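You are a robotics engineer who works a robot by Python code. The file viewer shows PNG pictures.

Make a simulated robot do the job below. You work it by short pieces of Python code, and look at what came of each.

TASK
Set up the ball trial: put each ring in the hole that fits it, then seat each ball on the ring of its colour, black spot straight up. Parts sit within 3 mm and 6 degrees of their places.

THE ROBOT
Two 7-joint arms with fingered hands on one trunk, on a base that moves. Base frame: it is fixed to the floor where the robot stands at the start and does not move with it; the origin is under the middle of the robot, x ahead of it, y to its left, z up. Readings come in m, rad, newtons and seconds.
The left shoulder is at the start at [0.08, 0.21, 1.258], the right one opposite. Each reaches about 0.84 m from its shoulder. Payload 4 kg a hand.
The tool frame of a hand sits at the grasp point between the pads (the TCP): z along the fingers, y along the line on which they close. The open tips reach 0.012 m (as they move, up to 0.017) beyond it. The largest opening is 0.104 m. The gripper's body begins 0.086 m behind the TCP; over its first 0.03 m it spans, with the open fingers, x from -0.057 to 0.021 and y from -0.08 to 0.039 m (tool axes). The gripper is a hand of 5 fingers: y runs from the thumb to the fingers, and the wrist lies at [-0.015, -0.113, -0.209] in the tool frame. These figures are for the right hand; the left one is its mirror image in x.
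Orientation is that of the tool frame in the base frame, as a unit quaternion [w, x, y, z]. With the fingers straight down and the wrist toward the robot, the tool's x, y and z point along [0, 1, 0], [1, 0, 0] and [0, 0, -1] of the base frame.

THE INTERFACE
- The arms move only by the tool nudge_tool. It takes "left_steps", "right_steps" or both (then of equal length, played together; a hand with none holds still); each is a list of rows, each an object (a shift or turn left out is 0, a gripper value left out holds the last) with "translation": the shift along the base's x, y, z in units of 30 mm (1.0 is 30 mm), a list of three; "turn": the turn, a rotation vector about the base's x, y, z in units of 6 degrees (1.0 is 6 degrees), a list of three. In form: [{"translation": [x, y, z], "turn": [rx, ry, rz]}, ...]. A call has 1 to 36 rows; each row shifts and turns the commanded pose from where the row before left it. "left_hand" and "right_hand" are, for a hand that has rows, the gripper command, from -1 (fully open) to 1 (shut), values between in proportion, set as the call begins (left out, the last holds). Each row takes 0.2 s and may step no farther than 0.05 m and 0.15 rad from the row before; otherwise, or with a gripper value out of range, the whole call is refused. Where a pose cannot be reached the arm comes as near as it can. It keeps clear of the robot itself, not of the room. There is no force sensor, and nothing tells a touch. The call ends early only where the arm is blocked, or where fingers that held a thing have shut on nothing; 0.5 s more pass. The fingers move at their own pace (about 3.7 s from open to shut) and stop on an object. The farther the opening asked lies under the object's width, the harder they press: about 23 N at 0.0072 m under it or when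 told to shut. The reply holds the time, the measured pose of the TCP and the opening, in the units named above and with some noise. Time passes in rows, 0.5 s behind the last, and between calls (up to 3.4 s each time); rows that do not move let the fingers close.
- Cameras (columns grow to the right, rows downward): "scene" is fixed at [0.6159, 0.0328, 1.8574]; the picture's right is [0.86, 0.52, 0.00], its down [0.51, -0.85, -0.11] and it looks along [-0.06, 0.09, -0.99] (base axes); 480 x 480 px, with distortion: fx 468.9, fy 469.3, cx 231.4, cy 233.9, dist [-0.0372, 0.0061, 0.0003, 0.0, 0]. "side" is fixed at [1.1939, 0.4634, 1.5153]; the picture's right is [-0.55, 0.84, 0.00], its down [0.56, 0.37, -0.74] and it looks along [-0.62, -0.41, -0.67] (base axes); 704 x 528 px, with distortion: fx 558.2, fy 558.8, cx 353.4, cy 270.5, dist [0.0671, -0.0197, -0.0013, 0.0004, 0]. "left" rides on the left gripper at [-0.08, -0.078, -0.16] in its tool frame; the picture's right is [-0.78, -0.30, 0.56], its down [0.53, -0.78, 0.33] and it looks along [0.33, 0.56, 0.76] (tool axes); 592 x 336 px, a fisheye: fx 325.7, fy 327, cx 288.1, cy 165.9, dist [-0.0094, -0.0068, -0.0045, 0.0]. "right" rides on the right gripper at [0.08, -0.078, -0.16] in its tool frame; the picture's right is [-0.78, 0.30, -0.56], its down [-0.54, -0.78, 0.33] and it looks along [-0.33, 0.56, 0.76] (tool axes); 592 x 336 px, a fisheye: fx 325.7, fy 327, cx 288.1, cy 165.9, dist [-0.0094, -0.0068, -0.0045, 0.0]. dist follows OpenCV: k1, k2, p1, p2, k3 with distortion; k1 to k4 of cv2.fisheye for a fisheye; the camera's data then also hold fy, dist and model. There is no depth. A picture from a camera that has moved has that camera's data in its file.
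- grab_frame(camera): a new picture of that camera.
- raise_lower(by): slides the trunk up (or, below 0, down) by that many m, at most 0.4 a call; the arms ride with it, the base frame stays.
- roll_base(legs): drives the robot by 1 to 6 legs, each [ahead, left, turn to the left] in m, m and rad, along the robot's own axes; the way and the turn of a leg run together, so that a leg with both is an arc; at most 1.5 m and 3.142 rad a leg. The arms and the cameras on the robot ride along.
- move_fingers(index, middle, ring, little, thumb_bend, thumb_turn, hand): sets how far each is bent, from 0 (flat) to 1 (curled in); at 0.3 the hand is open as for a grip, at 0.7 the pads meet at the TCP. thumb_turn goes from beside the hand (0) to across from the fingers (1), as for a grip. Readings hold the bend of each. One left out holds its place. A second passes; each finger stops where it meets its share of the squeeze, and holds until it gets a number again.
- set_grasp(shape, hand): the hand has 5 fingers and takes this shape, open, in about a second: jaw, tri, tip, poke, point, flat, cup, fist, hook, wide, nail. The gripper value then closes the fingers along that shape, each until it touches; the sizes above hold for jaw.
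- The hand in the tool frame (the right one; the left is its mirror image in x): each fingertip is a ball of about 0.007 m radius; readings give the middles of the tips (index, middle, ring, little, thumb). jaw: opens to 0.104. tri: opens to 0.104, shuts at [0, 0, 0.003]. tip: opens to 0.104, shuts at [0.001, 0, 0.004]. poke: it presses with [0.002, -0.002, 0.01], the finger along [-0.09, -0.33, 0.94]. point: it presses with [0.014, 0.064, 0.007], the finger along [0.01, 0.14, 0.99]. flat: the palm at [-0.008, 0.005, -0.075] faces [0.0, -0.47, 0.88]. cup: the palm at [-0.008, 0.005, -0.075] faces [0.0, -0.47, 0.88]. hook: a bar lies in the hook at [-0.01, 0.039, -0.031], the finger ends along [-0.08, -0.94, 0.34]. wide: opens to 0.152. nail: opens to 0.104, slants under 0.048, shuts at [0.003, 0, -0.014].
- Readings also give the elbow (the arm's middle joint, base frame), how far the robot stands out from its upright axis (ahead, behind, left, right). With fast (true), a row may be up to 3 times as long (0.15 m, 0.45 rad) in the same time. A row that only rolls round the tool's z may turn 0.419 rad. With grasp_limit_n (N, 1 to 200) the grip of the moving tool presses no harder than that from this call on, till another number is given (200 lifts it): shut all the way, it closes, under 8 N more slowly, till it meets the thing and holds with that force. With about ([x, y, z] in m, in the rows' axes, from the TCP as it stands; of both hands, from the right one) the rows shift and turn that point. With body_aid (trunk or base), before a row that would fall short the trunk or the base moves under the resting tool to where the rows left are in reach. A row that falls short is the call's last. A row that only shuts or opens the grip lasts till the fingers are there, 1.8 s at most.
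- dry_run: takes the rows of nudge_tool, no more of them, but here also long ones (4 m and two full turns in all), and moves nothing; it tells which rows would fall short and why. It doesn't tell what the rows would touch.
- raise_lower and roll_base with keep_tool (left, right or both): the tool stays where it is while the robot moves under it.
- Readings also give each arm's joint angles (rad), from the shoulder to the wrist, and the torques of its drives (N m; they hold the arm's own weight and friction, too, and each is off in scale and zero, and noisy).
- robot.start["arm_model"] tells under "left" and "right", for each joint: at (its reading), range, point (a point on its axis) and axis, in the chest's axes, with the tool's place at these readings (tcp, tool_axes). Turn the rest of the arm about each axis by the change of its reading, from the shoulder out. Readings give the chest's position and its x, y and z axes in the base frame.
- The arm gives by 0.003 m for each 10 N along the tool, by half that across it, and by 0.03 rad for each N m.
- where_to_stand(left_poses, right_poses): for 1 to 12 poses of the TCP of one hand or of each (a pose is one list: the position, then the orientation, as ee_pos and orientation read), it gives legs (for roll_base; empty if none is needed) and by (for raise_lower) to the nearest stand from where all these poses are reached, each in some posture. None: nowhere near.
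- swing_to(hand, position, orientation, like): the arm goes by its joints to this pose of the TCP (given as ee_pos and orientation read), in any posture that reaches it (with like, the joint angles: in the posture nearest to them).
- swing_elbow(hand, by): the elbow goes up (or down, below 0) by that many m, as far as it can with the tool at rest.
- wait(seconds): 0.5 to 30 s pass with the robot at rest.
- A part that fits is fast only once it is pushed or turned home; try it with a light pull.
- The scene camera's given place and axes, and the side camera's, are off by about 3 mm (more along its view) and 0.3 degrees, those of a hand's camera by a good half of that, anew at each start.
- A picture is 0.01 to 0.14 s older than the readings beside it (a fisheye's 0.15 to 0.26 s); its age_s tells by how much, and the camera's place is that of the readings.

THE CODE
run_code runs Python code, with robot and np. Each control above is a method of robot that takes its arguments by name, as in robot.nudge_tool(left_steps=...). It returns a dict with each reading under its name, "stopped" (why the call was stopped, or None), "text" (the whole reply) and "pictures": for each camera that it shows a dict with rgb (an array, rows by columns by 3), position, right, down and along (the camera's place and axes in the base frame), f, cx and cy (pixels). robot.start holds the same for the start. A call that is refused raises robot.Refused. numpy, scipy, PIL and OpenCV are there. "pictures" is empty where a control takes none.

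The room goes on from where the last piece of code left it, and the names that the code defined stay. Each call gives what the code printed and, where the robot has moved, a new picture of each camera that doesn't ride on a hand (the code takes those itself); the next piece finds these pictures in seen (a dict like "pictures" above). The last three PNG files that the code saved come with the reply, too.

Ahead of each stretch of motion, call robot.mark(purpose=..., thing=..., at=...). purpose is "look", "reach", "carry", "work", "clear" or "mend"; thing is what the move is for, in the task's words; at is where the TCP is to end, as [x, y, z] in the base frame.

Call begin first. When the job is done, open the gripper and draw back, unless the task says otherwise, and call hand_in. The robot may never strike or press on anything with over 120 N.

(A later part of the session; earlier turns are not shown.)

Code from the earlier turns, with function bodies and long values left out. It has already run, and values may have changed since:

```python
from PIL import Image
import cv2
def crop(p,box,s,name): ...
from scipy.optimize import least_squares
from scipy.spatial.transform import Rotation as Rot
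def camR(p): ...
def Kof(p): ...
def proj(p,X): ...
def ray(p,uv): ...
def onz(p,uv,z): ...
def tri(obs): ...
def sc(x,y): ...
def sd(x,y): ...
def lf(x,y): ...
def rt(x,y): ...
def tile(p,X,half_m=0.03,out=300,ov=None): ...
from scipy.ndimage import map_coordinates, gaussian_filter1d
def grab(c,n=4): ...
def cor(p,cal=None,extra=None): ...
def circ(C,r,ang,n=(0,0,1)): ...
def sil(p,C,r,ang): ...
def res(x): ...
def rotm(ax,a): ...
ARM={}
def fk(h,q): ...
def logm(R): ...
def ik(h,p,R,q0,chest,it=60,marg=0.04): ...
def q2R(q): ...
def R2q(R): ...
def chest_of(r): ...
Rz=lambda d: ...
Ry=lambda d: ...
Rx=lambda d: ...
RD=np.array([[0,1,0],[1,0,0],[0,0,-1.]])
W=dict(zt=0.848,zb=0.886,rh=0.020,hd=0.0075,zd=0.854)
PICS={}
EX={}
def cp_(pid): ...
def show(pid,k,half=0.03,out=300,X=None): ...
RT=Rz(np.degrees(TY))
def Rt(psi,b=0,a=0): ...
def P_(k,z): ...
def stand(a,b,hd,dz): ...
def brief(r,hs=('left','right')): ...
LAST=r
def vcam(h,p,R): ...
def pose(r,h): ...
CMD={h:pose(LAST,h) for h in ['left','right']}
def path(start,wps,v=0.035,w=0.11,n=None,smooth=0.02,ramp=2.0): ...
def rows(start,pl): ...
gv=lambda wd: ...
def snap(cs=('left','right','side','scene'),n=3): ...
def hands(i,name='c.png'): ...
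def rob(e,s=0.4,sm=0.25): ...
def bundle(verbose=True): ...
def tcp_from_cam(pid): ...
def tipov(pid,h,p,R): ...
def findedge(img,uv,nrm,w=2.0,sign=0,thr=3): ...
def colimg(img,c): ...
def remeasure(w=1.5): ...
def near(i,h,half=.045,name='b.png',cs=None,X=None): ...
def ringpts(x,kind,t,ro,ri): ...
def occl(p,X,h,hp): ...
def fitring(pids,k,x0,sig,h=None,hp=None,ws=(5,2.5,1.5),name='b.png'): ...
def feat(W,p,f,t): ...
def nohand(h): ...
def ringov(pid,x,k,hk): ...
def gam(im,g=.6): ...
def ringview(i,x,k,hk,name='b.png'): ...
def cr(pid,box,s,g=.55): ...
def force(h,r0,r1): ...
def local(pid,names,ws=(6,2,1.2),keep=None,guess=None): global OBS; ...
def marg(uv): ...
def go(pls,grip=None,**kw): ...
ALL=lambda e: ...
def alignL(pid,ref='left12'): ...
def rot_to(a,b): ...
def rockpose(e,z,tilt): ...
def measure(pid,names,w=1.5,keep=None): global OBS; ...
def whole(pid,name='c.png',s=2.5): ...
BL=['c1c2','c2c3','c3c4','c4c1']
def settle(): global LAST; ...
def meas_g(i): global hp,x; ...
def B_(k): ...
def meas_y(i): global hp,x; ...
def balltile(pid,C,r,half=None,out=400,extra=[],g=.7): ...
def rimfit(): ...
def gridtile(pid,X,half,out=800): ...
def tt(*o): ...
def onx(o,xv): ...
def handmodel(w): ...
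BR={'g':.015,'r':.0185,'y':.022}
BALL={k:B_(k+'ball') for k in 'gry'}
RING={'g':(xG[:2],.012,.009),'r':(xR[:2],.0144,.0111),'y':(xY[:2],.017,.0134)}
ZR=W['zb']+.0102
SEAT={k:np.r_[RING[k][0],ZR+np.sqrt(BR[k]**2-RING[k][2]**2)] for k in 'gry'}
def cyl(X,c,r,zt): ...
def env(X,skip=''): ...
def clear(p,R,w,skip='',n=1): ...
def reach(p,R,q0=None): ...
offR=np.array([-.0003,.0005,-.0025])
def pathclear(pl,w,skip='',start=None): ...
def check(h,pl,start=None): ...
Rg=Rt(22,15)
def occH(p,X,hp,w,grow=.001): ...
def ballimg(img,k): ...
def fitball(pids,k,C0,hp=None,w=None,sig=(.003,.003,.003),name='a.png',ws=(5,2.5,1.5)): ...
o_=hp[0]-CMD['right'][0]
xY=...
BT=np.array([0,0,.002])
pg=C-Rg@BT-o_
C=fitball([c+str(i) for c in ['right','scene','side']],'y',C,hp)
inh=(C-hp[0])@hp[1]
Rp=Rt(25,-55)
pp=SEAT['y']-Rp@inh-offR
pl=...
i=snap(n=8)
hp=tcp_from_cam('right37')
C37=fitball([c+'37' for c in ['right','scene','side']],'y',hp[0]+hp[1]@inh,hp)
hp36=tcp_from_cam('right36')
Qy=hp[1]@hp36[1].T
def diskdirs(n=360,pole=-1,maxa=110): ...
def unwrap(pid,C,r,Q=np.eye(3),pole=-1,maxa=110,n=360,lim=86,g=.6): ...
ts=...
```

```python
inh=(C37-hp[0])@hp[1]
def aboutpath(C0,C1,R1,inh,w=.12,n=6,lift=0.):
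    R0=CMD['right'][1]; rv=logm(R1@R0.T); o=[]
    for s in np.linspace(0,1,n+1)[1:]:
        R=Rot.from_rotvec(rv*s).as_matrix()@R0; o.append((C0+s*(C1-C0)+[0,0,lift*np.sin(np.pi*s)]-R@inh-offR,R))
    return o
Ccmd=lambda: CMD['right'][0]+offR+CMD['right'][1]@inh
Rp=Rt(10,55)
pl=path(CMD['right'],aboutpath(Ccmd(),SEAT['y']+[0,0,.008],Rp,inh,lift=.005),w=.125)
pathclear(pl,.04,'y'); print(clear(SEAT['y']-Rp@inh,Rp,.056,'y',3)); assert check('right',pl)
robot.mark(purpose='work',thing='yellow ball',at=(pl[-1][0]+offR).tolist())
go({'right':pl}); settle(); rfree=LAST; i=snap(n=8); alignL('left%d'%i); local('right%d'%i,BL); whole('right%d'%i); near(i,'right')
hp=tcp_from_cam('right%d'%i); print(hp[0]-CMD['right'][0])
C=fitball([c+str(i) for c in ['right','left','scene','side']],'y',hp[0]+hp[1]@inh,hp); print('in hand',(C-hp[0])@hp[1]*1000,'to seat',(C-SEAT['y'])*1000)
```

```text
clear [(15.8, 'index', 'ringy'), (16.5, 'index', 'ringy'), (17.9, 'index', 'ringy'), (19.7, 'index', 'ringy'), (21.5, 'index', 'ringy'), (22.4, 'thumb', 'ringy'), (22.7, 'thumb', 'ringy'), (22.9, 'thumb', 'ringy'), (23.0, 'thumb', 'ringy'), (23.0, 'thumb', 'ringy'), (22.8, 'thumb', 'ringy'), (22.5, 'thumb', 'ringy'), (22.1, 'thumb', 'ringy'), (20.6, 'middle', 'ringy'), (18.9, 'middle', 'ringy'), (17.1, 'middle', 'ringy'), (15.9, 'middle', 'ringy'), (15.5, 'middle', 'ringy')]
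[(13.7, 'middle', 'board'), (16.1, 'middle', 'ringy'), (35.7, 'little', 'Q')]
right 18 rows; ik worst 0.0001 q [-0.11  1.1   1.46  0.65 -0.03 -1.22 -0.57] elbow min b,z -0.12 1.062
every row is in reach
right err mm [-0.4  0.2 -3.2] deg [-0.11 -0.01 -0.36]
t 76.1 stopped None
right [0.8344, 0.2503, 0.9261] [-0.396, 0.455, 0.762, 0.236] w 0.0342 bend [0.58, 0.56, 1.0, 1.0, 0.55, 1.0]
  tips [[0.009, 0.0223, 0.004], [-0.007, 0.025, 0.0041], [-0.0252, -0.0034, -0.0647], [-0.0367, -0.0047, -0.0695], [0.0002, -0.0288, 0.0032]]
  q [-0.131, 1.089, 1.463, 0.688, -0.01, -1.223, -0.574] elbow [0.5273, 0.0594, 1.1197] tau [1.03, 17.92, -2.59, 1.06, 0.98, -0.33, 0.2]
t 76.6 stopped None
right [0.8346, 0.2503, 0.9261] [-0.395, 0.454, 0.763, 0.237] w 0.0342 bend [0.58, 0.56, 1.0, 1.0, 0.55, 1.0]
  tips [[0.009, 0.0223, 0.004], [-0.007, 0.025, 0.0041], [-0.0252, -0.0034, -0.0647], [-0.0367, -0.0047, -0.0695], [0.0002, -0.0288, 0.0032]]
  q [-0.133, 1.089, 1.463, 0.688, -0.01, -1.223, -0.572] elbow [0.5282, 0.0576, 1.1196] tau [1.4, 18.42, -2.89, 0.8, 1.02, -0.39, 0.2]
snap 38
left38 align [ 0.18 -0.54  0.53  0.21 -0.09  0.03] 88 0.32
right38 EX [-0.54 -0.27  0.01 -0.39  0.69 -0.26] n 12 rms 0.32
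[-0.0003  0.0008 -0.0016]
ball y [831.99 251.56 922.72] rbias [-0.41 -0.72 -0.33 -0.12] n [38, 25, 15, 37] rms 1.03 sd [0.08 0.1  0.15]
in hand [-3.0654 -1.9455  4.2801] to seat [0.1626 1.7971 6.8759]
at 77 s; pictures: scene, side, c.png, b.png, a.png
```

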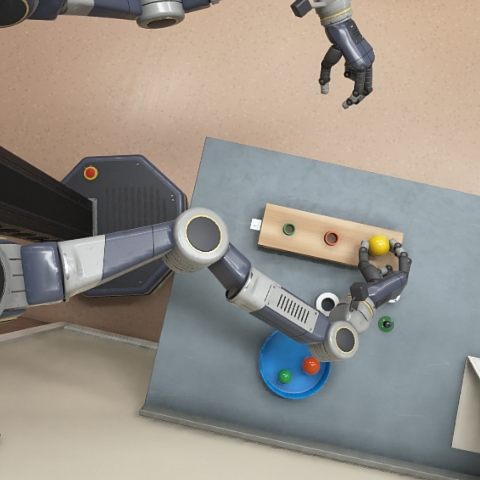

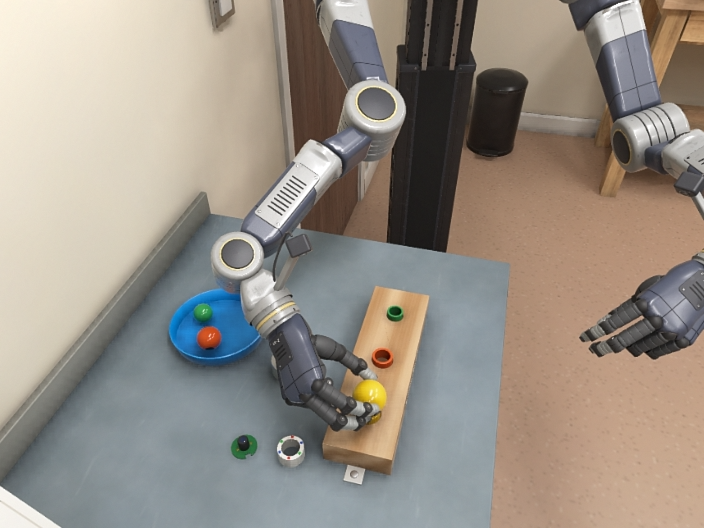

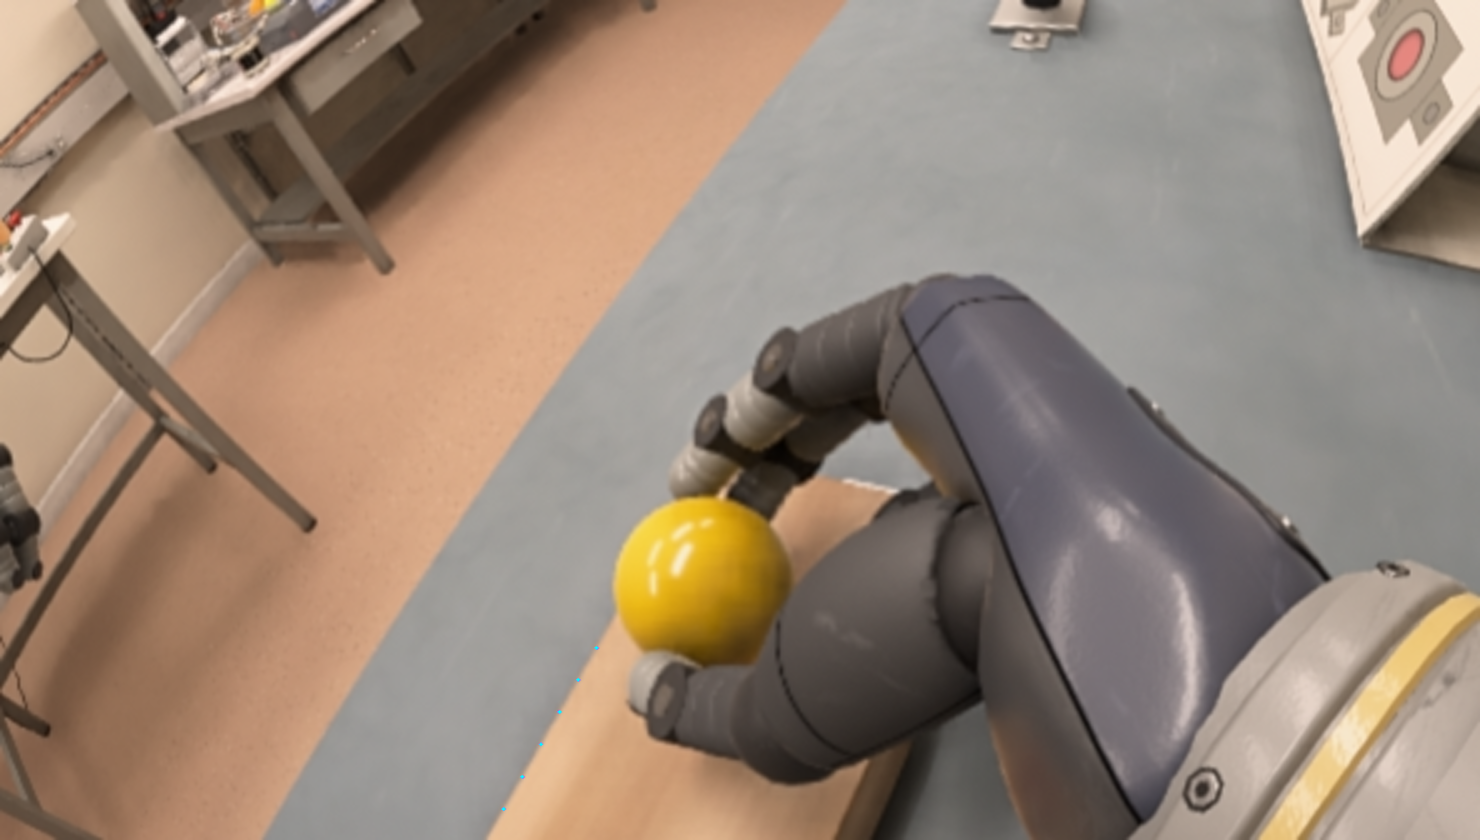

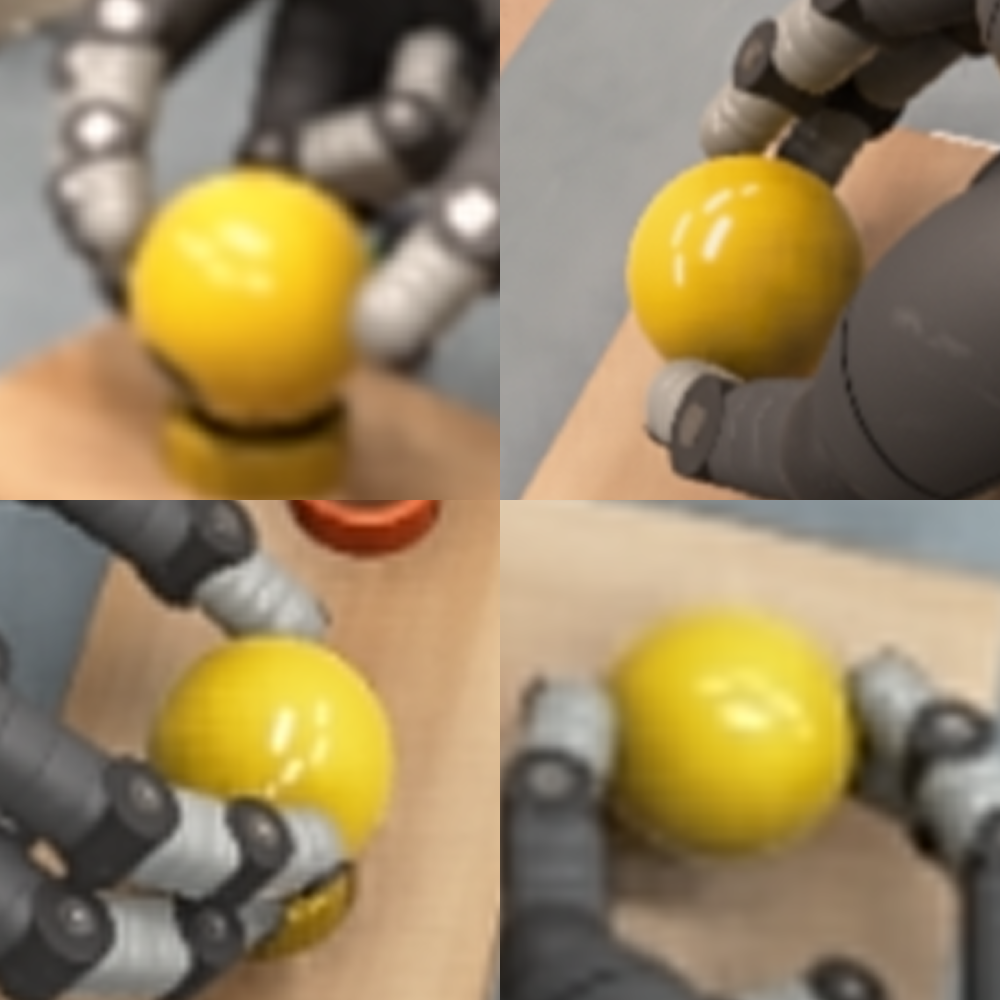

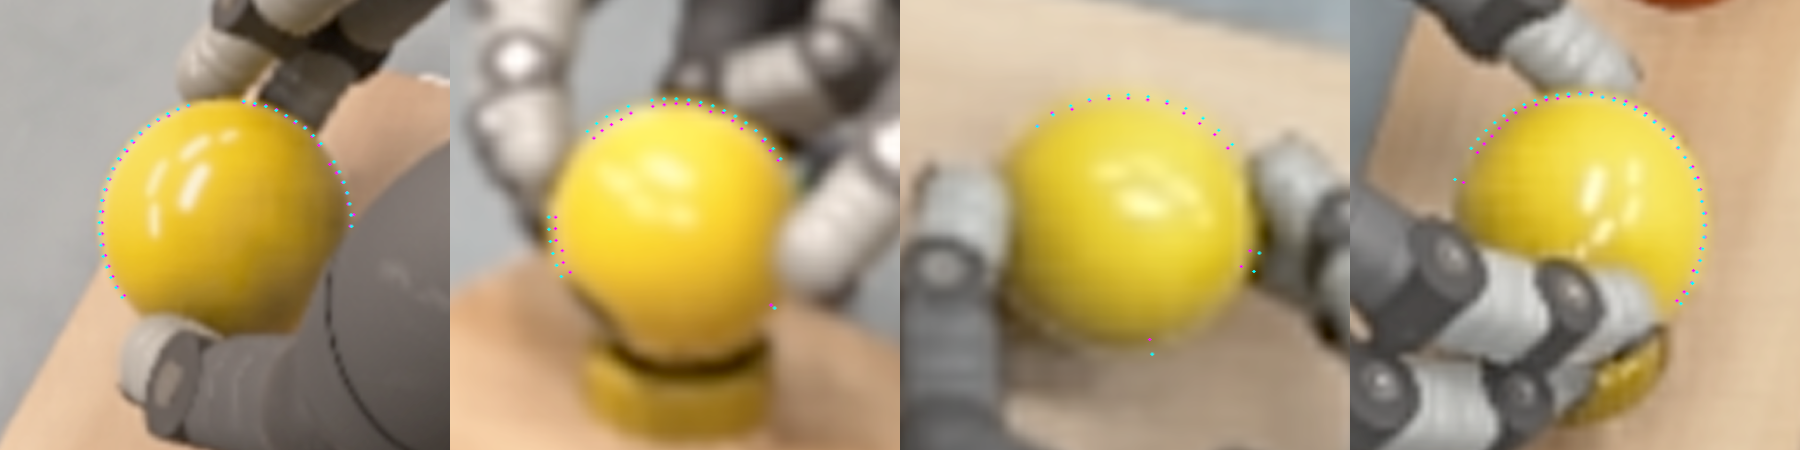

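```python
CY=C.copy(); inh=(C-hp[0])@hp[1]
def hit(pid,uv,C,r):
    p=cp_(pid); d=ray(p,uv); o=p['position']-C; b=d@o; disc=b*b-(o@o-r*r); t=-b-np.sqrt(np.maximum(disc,0)); N=o+d*t[:,None]; return N/np.linalg.norm(N,axis=1,keepdims=True),disc>0
def ang(s): return round(float(np.degrees(np.arccos(s[2]/np.linalg.norm(s)))),1),round(float(np.degrees(np.arctan2(s[1],s[0]))),1)
def sdir(th,az): th,az=np.radians([th,az]); return np.array([np.sin(th)*np.cos(az),np.sin(th)*np.sin(az),np.cos(th)])
def spotpts(C,r,s,al,t): s=s/np.linalg.norm(s); return circ(C+s*r*np.cos(al),r*np.sin(al),t,s)
def spotov(pid,C,r,s,al=np.radians(19),col=(0,255,255)):
    p=cp_(pid); X=spotpts(C,r,s,al,np.linspace(0,6.283,20)); vis=((p['position']-X)*(X-C)).sum(1)>0; return [(proj(p,X[vis]),col)] if vis.any() else []
for q in [(150,347),(180,372),(197,405)]:
    p=cp_('left38'); X=CMD['right'][0]; uv=proj(p,X)[0]; s_=500/(2*.045/np.linalg.norm(X-p['position'])*p['f']); print(ang(hit('left38',[(np.array(q)-250)/s_+uv],CY,.022)[0][0]))
sY=sdir(125,80)
Image.fromarray(np.hstack([balltile(c+'38',CY,.022,out=600,extra=spotov(c+'38',CY,.022,sY),g=1) for c in ['left','side']]+[balltile('side37',C37,.022,out=600,extra=spotov('side37',C37,.022,tcp_from_cam('right37')[1]@hp[1].T@sY),g=1)])).save('a.png')
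print('original',ang(hp36[1]@hp[1].T@sY),'tool',sY@hp[1])
```

```text
(106.1, 88.8)
(112.3, 108.5)
(142.7, 102.3)
original (148.6, 54.5) tool [-0.1007  0.5079  0.8555]
at 77 s; pictures: a.png
```

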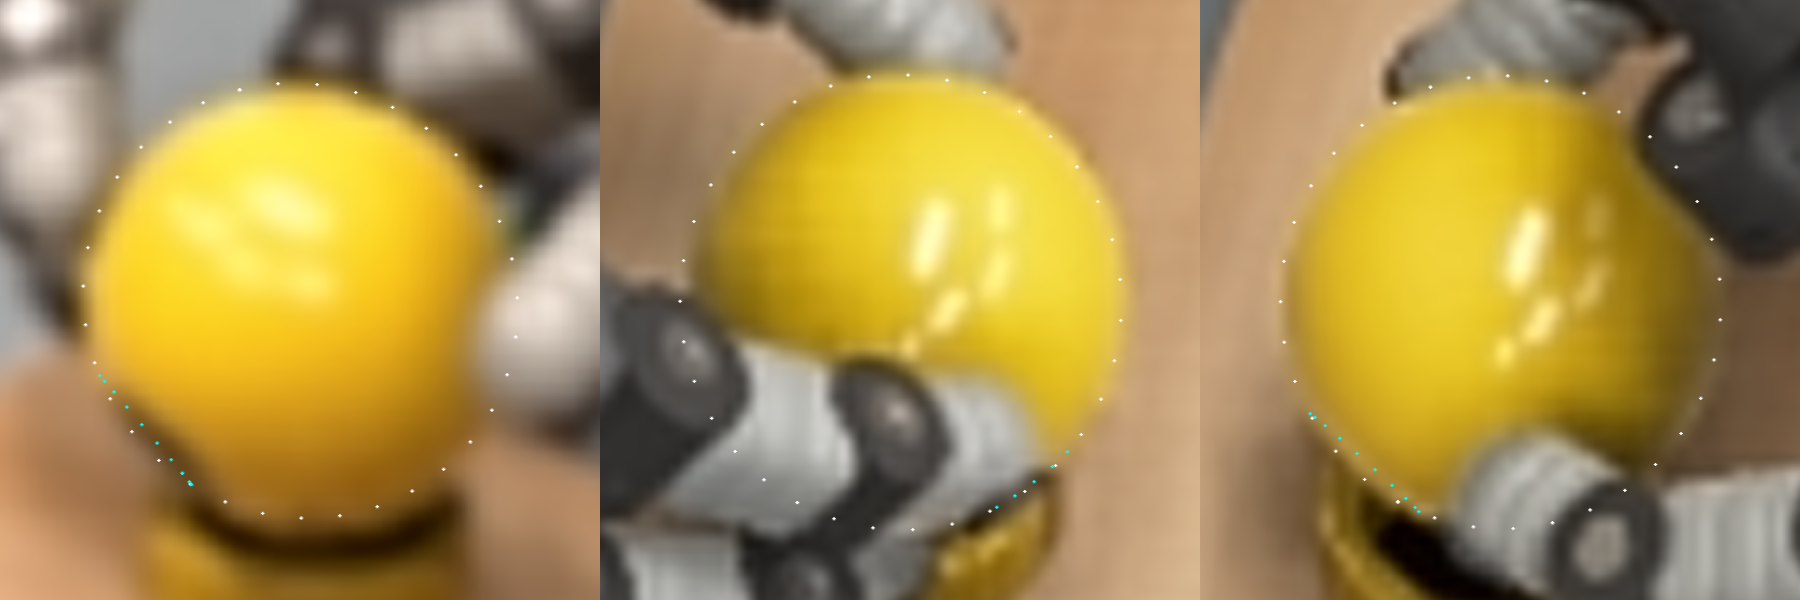

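```python
sY=sdir(123,91); stY=sY@hp[1]; print(stY)
def R3(psi,b=0,a=0): return RT@Rz(psi)@Ry(a)@Rx(b)@RD
def ba(u): return float(np.degrees(np.arctan2(u[0],-u[2]))),float(-np.degrees(np.arcsin(u[1])))
def psi_of(R): y=R[:,1]@RT; return float(np.degrees(np.arctan2(y[1],y[0])))
def margin(C,R,k,w,inh_=np.array([-.001,-.002,.002])):
    P,N=handmodel(w); X=C-R@inh_+P[:,:3]@R.T; big=np.array([.010 if n in('cam','wrist','bracket') else .003 if n in ('ring','little','palm1','palm2') else 0 for n in N])
    return min(float((d-P[:,3]-big).min()) for d in env(X,k).values())*1000
def wristd(C,R,dz=0):
    ch=chest_of(LAST); sh=ch[0]+ch[1]@ARM['right']['pt'][1]+[0,0,dz]; return float(np.linalg.norm(C+R@np.array([-.015,-.111,-.211])-sh))
print('wrist dist now',wristd(CY,hp[1]),'max',max(np.linalg.norm(fk('right',[0,1,0,e,0,0,0])[2][5]-ARM['right']['pt'][1]) for e in np.arange(.035,.5,.02)),[ (e,round(np.linalg.norm(fk('right',[0,1,0,e,0,0,0])[2][5]-ARM['right']['pt'][1]),3)) for e in (.3,.4,.5,.7)])
for psi in (-10,0,10,20):
    print('psi',psi)
    for a in (-25,-15,0,15,25):
        print('  a',a,[(b,round(min(margin(SEAT['y'],R3(psi,b,a),'y',w) for w in (.036,.056))),round(wristd(SEAT['y'],R3(psi,b,a))*1000)) for b in (-70,-60,-50,-40,55,62,70,78)])
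```

```text
[-0.0179  0.385   0.9228]
wrist dist now 0.5565643943823095 max 0.5993056046517395 [(0.3, np.float64(0.587)), (0.4, np.float64(0.58)), (0.5, np.float64(0.572)), (0.7, np.float64(0.55))]
psi -10
  a -25 [(-70, -6, 712), (-60, -1, 680), (-50, -1, 646), (-40, -1, 611), (55, 1, 506), (62, 1, 523), (70, -16, 545), (78, -45, 570)]
  a -15 [(-70, -1, 707), (-60, 4, 677), (-50, 3, 646), (-40, 3, 615), (55, 5, 501), (62, 5, 515), (70, 3, 534), (78, -26, 556)]
  a 0 [(-70, 5, 706), (-60, 5, 682), (-50, 6, 657), (-40, 7, 631), (55, 7, 505), (62, 6, 514), (70, 3, 526), (78, -3, 541)]
  a 15 [(-70, -1, 713), (-60, -1, 697), (-50, 0, 679), (-40, 1, 659), (55, 1, 522), (62, 0, 524), (70, -2, 528), (78, -9, 535)]
  a 25 [(-70, -5, 723), (-60, -4, 712), (-50, -4, 698), (-40, -3, 683), (55, -3, 540), (62, -3, 537), (70, -6, 535), (78, -11, 536)]
psi 0
  a -25 [(-70, -14, 676), (-60, -1, 643), (-50, -1, 610), (-40, -1, 578), (55, 1, 528), (62, 1, 547), (70, -22, 571), (78, -42, 597)]
  a -15 [(-70, -9, 671), (-60, 4, 641), (-50, 3, 612), (-40, 3, 583), (55, 5, 524), (62, 5, 541), (70, 0, 561), (78, -25, 583)]
  a 0 [(-70, 5, 671), (-60, 5, 649), (-50, 6, 626), (-40, 7, 603), (55, 7, 530), (62, 6, 540), (70, 2, 554), (78, -4, 569)]
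  a 15 [(-70, -1, 680), (-60, -1, 666), (-50, 0, 652), (-40, 1, 636), (55, 1, 549), (62, 0, 552), (70, -4, 557), (78, -10, 564)]
  a 25 [(-70, -5, 692), (-60, -4, 683), (-50, -4, 674), (-40, -3, 663), (55, -3, 568), (62, -3, 566), (70, -7, 565), (78, -13, 566)]
psi 10
  a -25 [(-70, -27, 640), (-60, -2, 607), (-50, -1, 576), (-40, -1, 547), (55, 1, 556), (62, 1, 577), (70, -24, 602), (78, -45, 628)]
  a -15 [(-70, -21, 634), (-60, 4, 606), (-50, 3, 579), (-40, 3, 553), (55, 5, 553), (62, 5, 571), (70, -6, 592), (78, -32, 615)]
  a 0 [(-70, -2, 635), (-60, 5, 615), (-50, 6, 595), (-40, 7, 576), (55, 7, 560), (62, 5, 572), (70, -2, 586), (78, -7, 602)]
  a 15 [(-70, -1, 646), (-60, -1, 635), (-50, 0, 624), (-40, 1, 612), (55, 1, 579), (62, 0, 584), (70, -4, 590), (78, -10, 598)]
  a 25 [(-70, -5, 659), (-60, -4, 654), (-50, -4, 648), (-40, -3, 642), (55, -3, 598), (62, -3, 598), (70, -7, 599), (78, -13, 600)]
psi 20
  a -25 [(-70, -35, 604), (-60, -4, 573), (-50, -1, 544), (-40, -1, 519), (55, 1, 588), (62, -6, 610), (70, -25, 636), (78, -47, 661)]
  a -15 [(-70, -23, 599), (-60, 4, 572), (-50, 3, 547), (-40, 3, 526), (55, 5, 586), (62, 5, 605), (70, -6, 627), (78, -28, 649)]
  a 0 [(-70, -2, 600), (-60, 5, 582), (-50, 6, 565), (-40, 7, 551), (55, 7, 592), (62, 1, 606), (70, -7, 621), (78, -11, 637)]
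  a 15 [(-70, -1, 612), (-60, -1, 604), (-50, 0, 596), (-40, 1, 589), (55, 1, 611), (62, -1, 618), (70, -5, 625), (78, -10, 633)]
  a 25 [(-70, -5, 626), (-60, -4, 624), (-50, -4, 622), (-40, -3, 620), (55, -3, 629), (62, -3, 631), (70, -7, 633), (78, -13, 636)]
at 77 s; pictures: none, as the robot has not moved
```

```python
import itertools
def feas(k,psis,bs,as_,wo,wc,mm=3,wd=.58):
    o=[]
    for psi,b,a in itertools.product(psis,bs,as_):
        R=R3(psi,b,a)
        if wristd(SEAT[k],R)<wd and min(margin(SEAT[k],R,k,w) for w in (wo,wc))>=mm: o.append(((psi,b,a),R))
    return o
F0=feas('y',range(0,25,4),(55,59,63),(-15,-10,-5,0),.056,.036); F1=feas('y',range(0,40,4),range(-62,-35,4),(-15,-10,-5,0,5),.056,.036)
dang=lambda A,B: np.degrees(np.linalg.norm(logm(A@B.T)))
res_=[]
for (k0,A),(k1,B) in itertools.product(F0,F1):
    s=A@stY; b2,a2=ba(s@B); res_.append((round(b2+1.0*abs(a2+3)+.3*dang(A,hp[1]),1),k0,ang(s@RT),k1,round(b2),round(a2)))
res_.sort(); [print(t) for t in res_[:10]]
print([t for t in res_ if t[1] in((8,55,0),(12,55,0))][:3])
```

```text
(np.float64(84.9), (16, 55, 0), (123.0, 78.7), (20, -62, -15), 70, -16)
(np.float64(86.4), (12, 63, -5), (113.6, 74.6), (0, -38, -15), 79, -8)
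(np.float64(86.5), (12, 59, 0), (119.4, 75.8), (20, -62, -15), 68, -20)
(np.float64(86.9), (16, 55, 0), (123.0, 78.7), (4, -42, -15), 84, -4)
(np.float64(86.9), (16, 55, 0), (123.0, 78.7), (20, -62, -10), 68, -20)
(np.float64(87.1), (12, 59, 0), (119.4, 75.8), (0, -38, -15), 84, -5)
(np.float64(87.1), (12, 63, -5), (113.6, 74.6), (20, -62, -15), 63, -24)
(np.float64(87.2), (12, 63, -5), (113.6, 74.6), (4, -42, -15), 76, -11)
(np.float64(87.2), (16, 55, 0), (123.0, 78.7), (8, -46, -15), 81, -7)
(np.float64(87.6), (12, 59, 0), (119.4, 75.8), (4, -42, -15), 81, -8)
[(np.float64(88.4), (12, 55, 0), (123.0, 74.7), (20, -62, -15), 72, -19), (np.float64(89.7), (12, 55, 0), (123.0, 74.7), (0, -38, -15), 88, -4), (np.float64(90.0), (12, 55, 0), (123.0, 74.7), (4, -42, -15), 85, -7)]
at 77 s; pictures: none, as the robot has not moved
```

```python
p0,R0=CMD['right']; d=SEAT['y']-CY+[0,0,.0002]
robot.mark(purpose='carry',thing='yellow ball',at=(p0+d+offR).tolist())
go({'right':[(p0+d*[.7,.7,.4],R0),(p0+d*[1,1,.8],R0),(p0+d,R0)]}); print(force('right',rfree,LAST))
go({'right':[CMD['right']]},{'right':gv(.058)})
i=snap(n=8); alignL('left%d'%i); local('right%d'%i,BL); hp=tcp_from_cam('right%d'%i); print(hp[0]-CMD['right'][0])
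CY=fitball([c+str(i) for c in ['left','scene','side']],'y',SEAT['y'],hp); print('in hand',(CY-hp[0])@hp[1]*1000,'to seat',(CY-SEAT['y'])*1000); near(i,'right'); BALL['y']=SEAT['y'].copy()
```

```text
right err mm [-1.5 -0.3 -2.9] deg [-0.06 -0.23 -0.3 ]
t 78.0 stopped None
right [0.8332, 0.248, 0.9198] [-0.395, 0.454, 0.763, 0.237] w 0.0345 bend [0.58, 0.56, 1.0, 1.0, 0.55, 1.0]
  tips [[0.009, 0.0223, 0.004], [-0.009, 0.025, 0.0047], [-0.0252, -0.0034, -0.0647], [-0.0367, -0.0047, -0.0695], [0.0008, -0.0286, 0.0033]]
  q [-0.126, 1.079, 1.464, 0.677, -0.002, -1.216, -0.586] elbow [0.528, 0.0558, 1.1171] tau [1.11, 15.49, -2.4, 0.25, 0.58, -0.57, 0.13]
[1.4599 0.3662 2.533 ]
right err mm [-3.1  0.1 -3.2] deg [-0.06 -0.23 -0.3 ]
t 79.5 stopped None
right [0.8316, 0.2484, 0.9195] [-0.395, 0.454, 0.763, 0.237] w 0.0589 bend [0.47, 0.47, 0.96, 0.97, 0.47, 0.99]
  tips [[0.009, 0.0359, 0.0039], [-0.0082, 0.0356, 0.0039], [-0.0247, -0.006, -0.0557], [-0.0363, -0.007, -0.0629], [0.0003, -0.037, 0.0035]]
  q [-0.127, 1.079, 1.464, 0.677, -0.003, -1.216, -0.586] elbow [0.527, 0.0529, 1.1161] tau [1.39, 17.68, -2.51, 0.65, 0.92, -0.37, 0.18]
snap 39
left39 align [ 0.21 -0.52  0.35  0.13  0.1  -0.08] 86 0.33
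right39 EX [-0.61 -0.31 -0.   -0.34  0.6  -0.56] n 13 rms 0.27
[-0.0032  0.0006 -0.0024]
ball y [830.91 250.98 917.11] rbias [-0.75 -0.64 -0.8 ] n [40, 26, 43] rms 0.71 sd [0.13 0.1  0.2 ]
in hand [-1.4452  0.4988  3.4622] to seat [-0.918   1.2169  1.263 ]
at 79 s; pictures: scene, side, a.png, b.png
```

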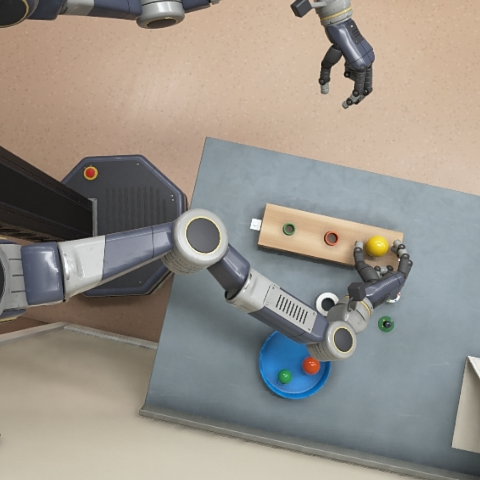

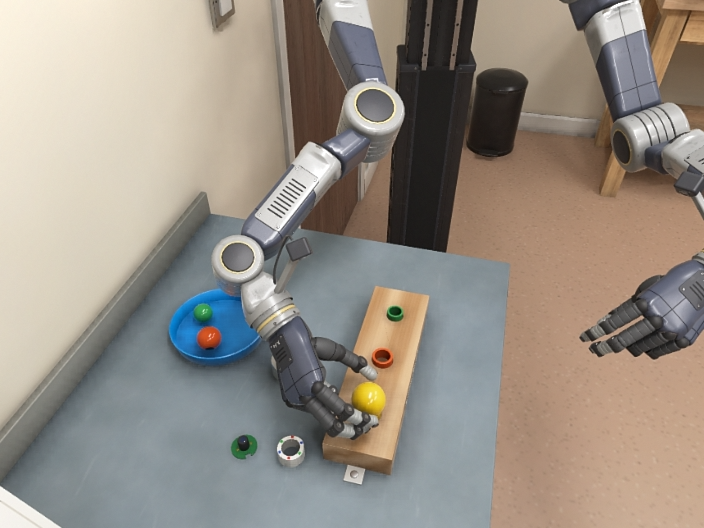

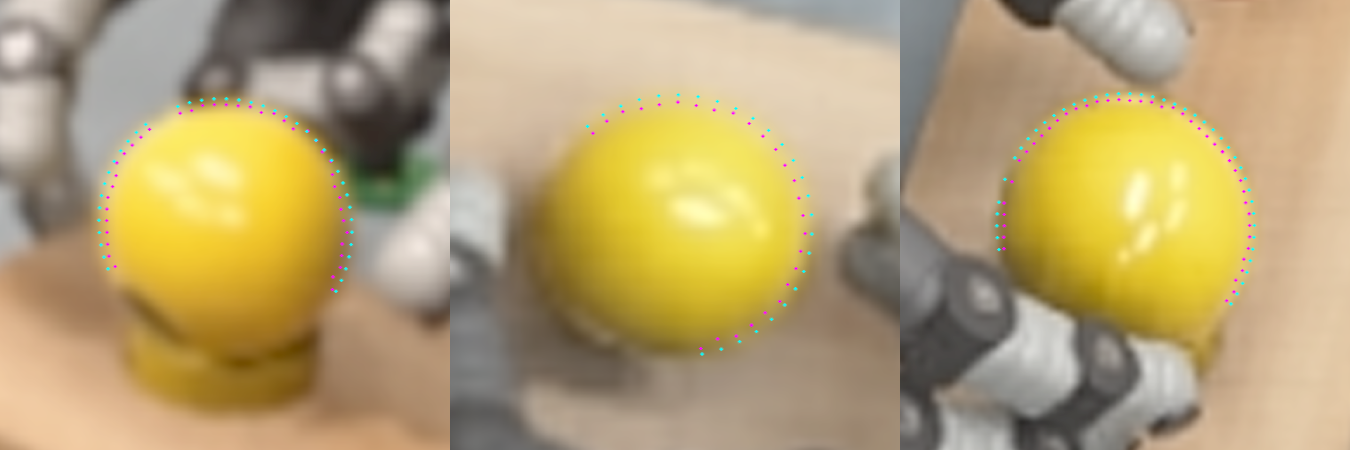

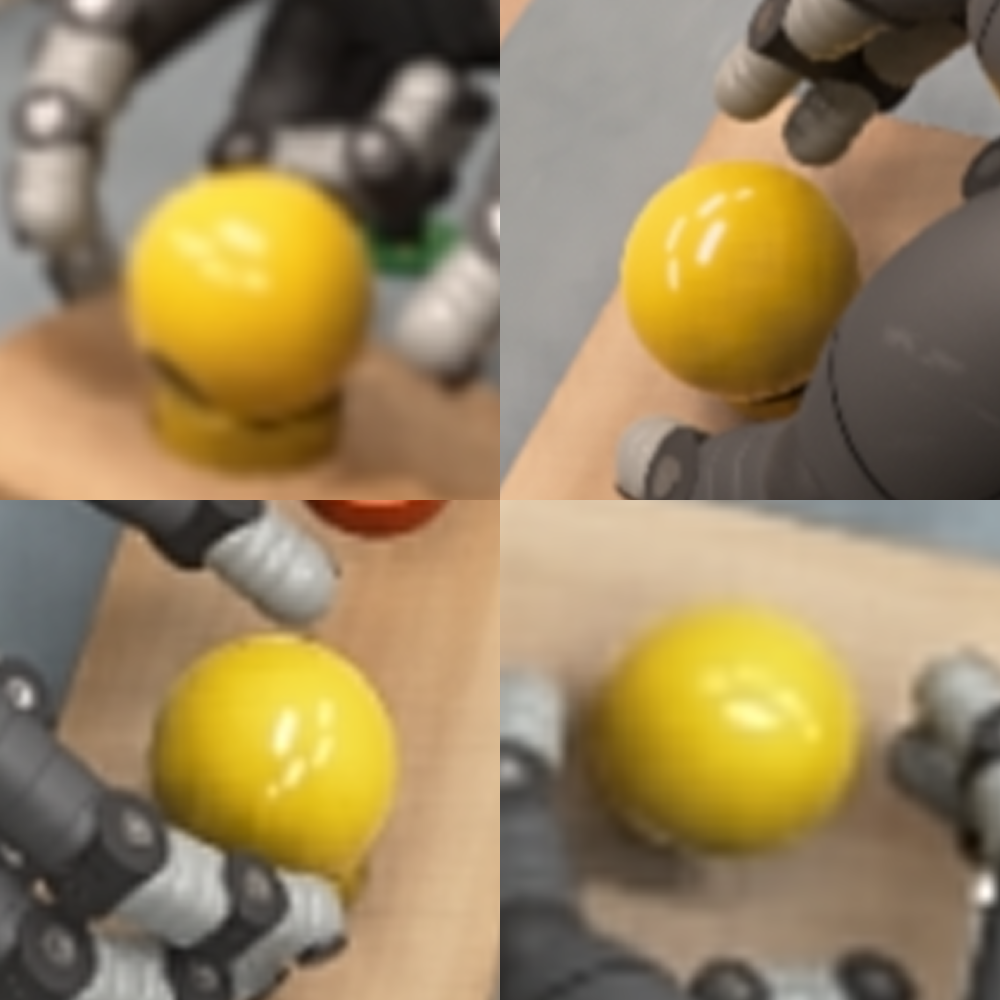

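```python
def linear(img): return ((np.asarray(img,np.float32)/255.)**2.2).astype(np.float32)
def halfedge(img,uv,nrm,w=2.2):
    ts=np.arange(-w,w+1e-6,0.1); pts=(uv[:,None,:]+ts[None,:,None]*nrm[:,None,:]).astype(np.float32)
    pr=np.stack([cv2.remap(np.ascontiguousarray(img[...,k]),pts[...,0],pts[...,1],cv2.INTER_CUBIC) for k in range(3)],2)
    d=pr[:,-1]-pr[:,0]; wt=d/(pr[:,-1]+pr[:,0]+.03); g=(gaussian_filter1d(pr,4,axis=1,order=1,mode='nearest')*wt[:,None]).sum(2)
    g2=np.maximum(g-.5*g.max(1,keepdims=True),0); t=(g2*ts).sum(1)/np.maximum(g2.sum(1),1e-12)
    return uv+t[:,None]*nrm,((d*wt).sum(1)>.01)&(np.abs(t)<w-.7)
def fitball(pids,k,C0,hp=None,w=None,sig=(.003,.003,.003),name='a.png',ws=(5,2.5,0,0)):
    r=BR[k]; C=np.array(C0,float); C0=C.copy(); w=w or LAST['right_gripper_width']; x=np.r_[C,np.zeros(len(pids))]
    for wd in ws:
        E=[]
        for j,pid in enumerate(pids):
            p=cp_(pid); d=np.linalg.norm(p['position']-x[:3]); t=np.linspace(0,2*np.pi,int(np.clip(2*np.pi*r/d*p['f']/1.5,24,70)),endpoint=False)
            X=sil(p,x[:3],r,t); uv=proj(p,X); tg=proj(p,sil(p,x[:3],r,t+1e-3))-uv; tg/=np.linalg.norm(tg,axis=1,keepdims=True); nr=np.c_[tg[:,1],-tg[:,0]]
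            if wd: e,ok=findedge(ballimg(PICS[pid]['rgbf'].astype(np.float32),k),uv,nr,max(1.8,wd*min(1,p['f']/d/1400)),1,3)
            else: e,ok=halfedge(linear(PICS[pid]['rgbf']),uv,nr)
            ok&=~occH(p,X,hp,w,.001+1.0*d/p['f'])
            if np.linalg.norm(x[:3]-SEAT[k])<.03:
                hull=cv2.convexHull(proj(p,np.r_[circ(np.r_[RING[k][0],ZR],RING[k][1]+.001,t),circ(np.r_[RING[k][0],W['zb']],RING[k][1]+.001,t)]).astype(np.float32))
                ok&=np.array([cv2.pointPolygonTest(hull,(float(a),float(b)),True)<-1.5 for a,b in uv])
            E.append((pid,p,t[ok],e[ok],nr[ok]))
        def res(x): return np.concatenate([(((proj(p,sil(p,x[:3],r,t))-e)*nr).sum(1)-x[3+j])/.3 for j,(pid,p,t,e,nr) in enumerate(E) if len(t)]+[(x[:3]-C0)/np.array(sig),x[3:]/(.6 if wd else .2)])
        o=least_squares(res,x,x_scale=np.r_[[.001]*3,[1]*len(pids)],loss='soft_l1'); x=o.x
    print('ball',k,(x[:3]*1000).round(2),'rbias',x[3:].round(2),'n',[len(e[2]) for e in E],'rms',np.std(o.fun).round(2),'sd',(np.sqrt(np.diag(np.linalg.inv(o.jac.T@o.jac)))[:3]*1000).round(2))
    if name: Image.fromarray(np.hstack([gam(tile(p,x[:3],r*1.8,450,[(e,(255,0,255)),(proj(p,sil(p,x[:3],r,t)),(0,255,255))] if len(t) else []),.75) for pid,p,t,e,nr in E])).save(name)
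    return x[:3]
fitball(['right35','scene34','side34','right29'],'y',B_('yball'),name=None)
BALL['r']=fitball(['scene39','side39','left12','right0'],'r',B_('rball'),name='b.png')
BALL['g']=fitball(['scene39','side39','right29','right0'],'g',B_('gball'),name='c.png')
CY=fitball([c+'39' for c in ['left','scene','side']],'y',SEAT['y'],hp); print('to seat',(CY-SEAT['y'])*1000)
```

```text
ball y [783.03 -18.14 877.56] rbias [-0.5  -0.4  -0.55 -0.41] n [67, 43, 57, 59] rms 0.76 sd [0.05 0.03 0.08]
ball r [843.77 -25.02 872.98] rbias [-0.68 -0.78 -0.48 -0.7 ] n [35, 49, 37, 41] rms 1.02 sd [0.08 0.08 0.12]
ball g [809.05 -72.52 870.02] rbias [ 0.01 -0.07 -0.24 -0.13] n [29, 37, 56, 38] rms 0.69 sd [0.09 0.05 0.09]
ball y [830.72 250.58 915.83] rbias [-0.05 -0.01 -0.16] n [43, 26, 45] rms 0.73 sd [0.1  0.08 0.15]
to seat [-1.1051  0.8187 -0.0102]
at 79 s; pictures: b.png, c.png, a.png
```

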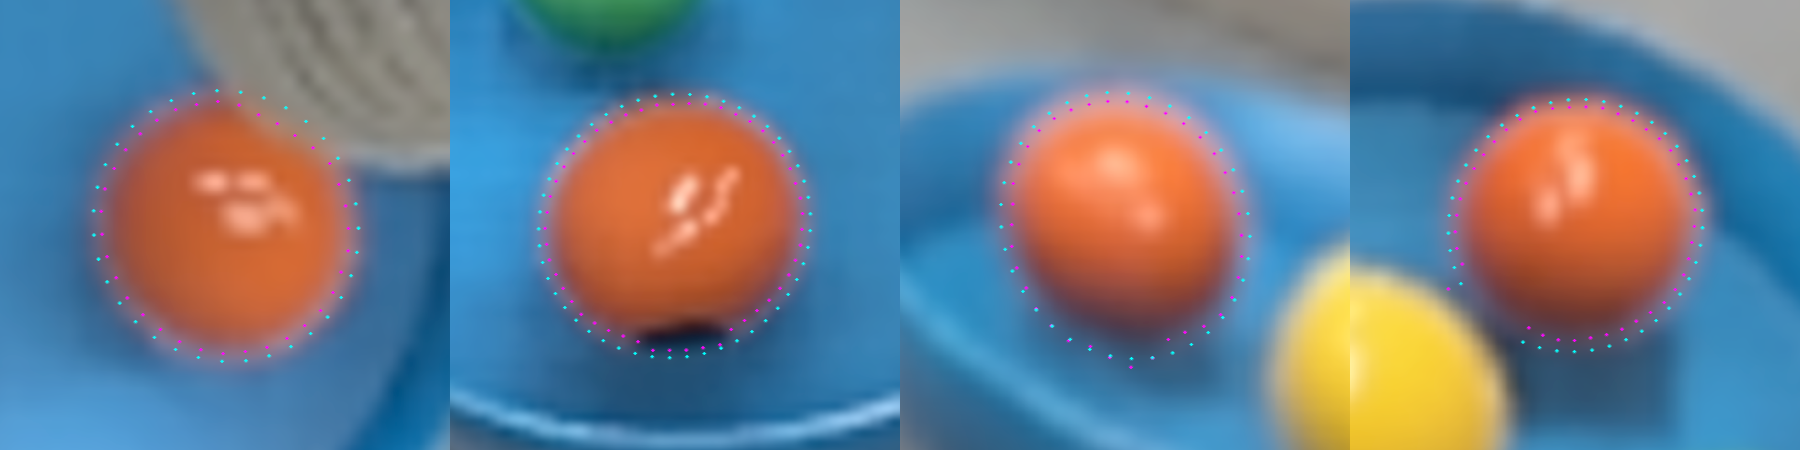

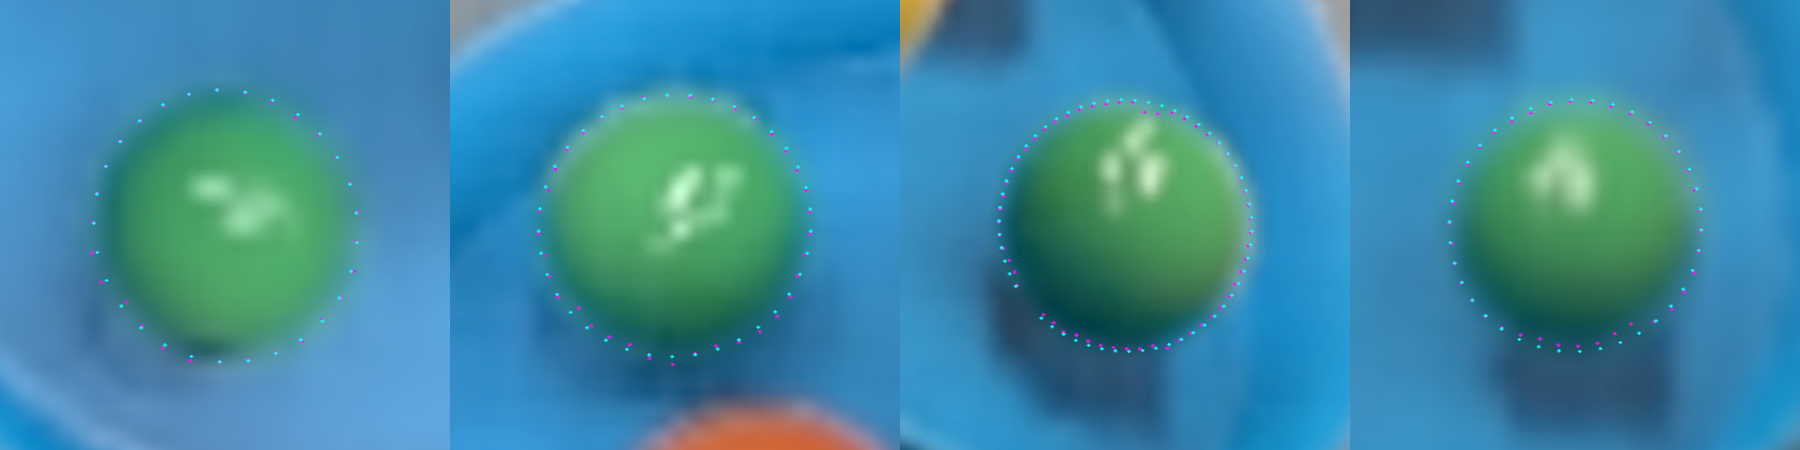

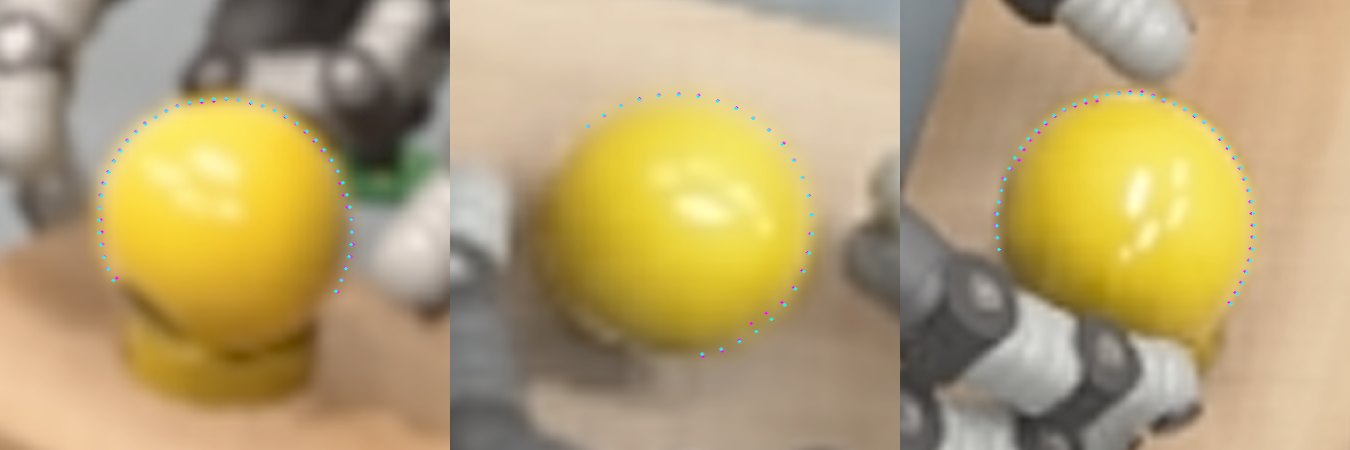

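```python
BR.update(g=.015,r=.018,y=.0217)
for k in 'gr': SEAT[k][2]=ZR+BR[k]*.785+.0003
CY=fitball([c+'39' for c in ['left','scene','side']],'y',SEAT['y'],hp,name=None); SEAT['y']=np.array([.8310,.2505,.9157]); BALL['y']=SEAT['y'].copy(); RING['y']=(SEAT['y'][:2].copy(),.017,.0134)
inh=np.array([-.001,-.001,.002]); offR=np.array([-.001,.0006,-.002])
R1=R3(0,-30,-5); print(wristd(SEAT['y'],R1),(Ccmd()-SEAT['y'])*1000)
pl=path(CMD['right'],aboutpath(SEAT['y']+(Ccmd()-SEAT['y'])*.5,SEAT['y'],R1,inh),w=.125)
pathclear(pl,.058); assert check('right',pl)
robot.mark(purpose='reach',thing='yellow ball',at=(pl[-1][0]+offR).tolist())
go({'right':pl}); settle()
def look(k,C0,cs=('right','left','scene','side'),n=8,held=False):
    global hp,i
    i=snap(n=n); alignL('left%d'%i)
    try: local('right%d'%i,BL+['G','Q'])
    except Exception as e: EX['right%d'%i]=np.zeros(6); print('no landmarks')
    hp=tcp_from_cam('right%d'%i); print('off',((hp[0]-CMD['right'][0])*1000).round(1),np.degrees(logm(hp[1]@CMD['right'][1].T)).round(2))
    C=fitball([c+str(i) for c in cs],k,hp[0]+hp[1]@inh if held else C0,hp); print('in hand',((C-hp[0])@hp[1]*1000).round(1),'to seat',((C-SEAT[k])*1000).round(2)); return C
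C=look('y',SEAT['y']); whole('right%d'%i)
```

```text
ball y [830.69 250.64 915.92] rbias [0.13 0.07 0.02] n [43, 25, 44] rms 0.78 sd [0.11 0.08 0.16]
0.5710965812411434 [ 1.2775 -1.1156  2.9846]
clear [(5.9, 'thumb', 'bally'), (5.9, 'thumb', 'bally'), (6.0, 'thumb', 'bally'), (6.0, 'thumb', 'bally'), (6.1, 'thumb', 'bally'), (6.1, 'thumb', 'bally'), (6.1, 'thumb', 'bally'), (6.1, 'thumb', 'bally'), (6.1, 'thumb', 'bally'), (6.2, 'thumb', 'bally'), (6.2, 'thumb', 'bally'), (6.2, 'thumb', 'bally'), (6.3, 'thumb', 'bally'), (6.3, 'thumb', 'bally')]
right 14 rows; ik worst 0.0002 q [-0.5   1.09  0.75  0.52 -1.46 -1.05  0.52] elbow min b,z -0.118 1.1
every row is in reach
right err mm [-2.7  1.8 -1.3] deg [ 0.21 -0.18  0.06]
t 82.8 stopped None
right [0.8295, 0.2538, 0.9177] [0.235, 0.572, 0.778, -0.114] w 0.0591 bend [0.47, 0.47, 0.95, 0.96, 0.47, 0.99]
  tips [[0.009, 0.0359, 0.0039], [-0.0082, 0.0356, 0.0039], [-0.0252, -0.0069, -0.0549], [-0.0366, -0.008, -0.0621], [0.0003, -0.037, 0.0035]]
  q [-0.518, 1.07, 0.74, 0.557, -1.44, -1.059, 0.503] elbow [0.4431, 0.1023, 1.1012] tau [1.25, 17.28, -2.55, 3.81, -0.76, 0.29, 0.23]
t 83.3 stopped None
right [0.83, 0.2537, 0.917] [0.236, 0.573, 0.777, -0.115] w 0.0591 bend [0.47, 0.47, 0.95, 0.96, 0.47, 0.99]
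  tips [[0.009, 0.0359, 0.0039], [-0.0082, 0.0356, 0.0039], [-0.0252, -0.0069, -0.0549], [-0.0366, -0.008, -0.0621], [0.0003, -0.037, 0.0035]]
  q [-0.518, 1.07, 0.738, 0.557, -1.442, -1.059, 0.506] elbow [0.4431, 0.1026, 1.1024] tau [1.41, 17.65, -2.72, 3.6, -0.79, 0.23, 0.24]
snap 40
left40 align [-0.12 -0.18  0.31 -0.12 -0.21  0.08] 72 0.29
right40 EX [ 0.19  0.48  0.09  1.86  0.75 -1.96] n 32 rms 0.94
off [-2.3  0.3 -1.8] [ 0.13 -0.09 -0.23]
ball y [830.67 250.06 915.59] rbias [ 0.08  0.   -0.44 -0.46] n [45, 0, 8, 9] rms 1.3 sd [0.21 0.19 0.17]
in hand [-1.2 -0.2  2.6] to seat [-0.33 -0.44 -0.11]
at 83 s; pictures: scene, side, a.png, c.png
```

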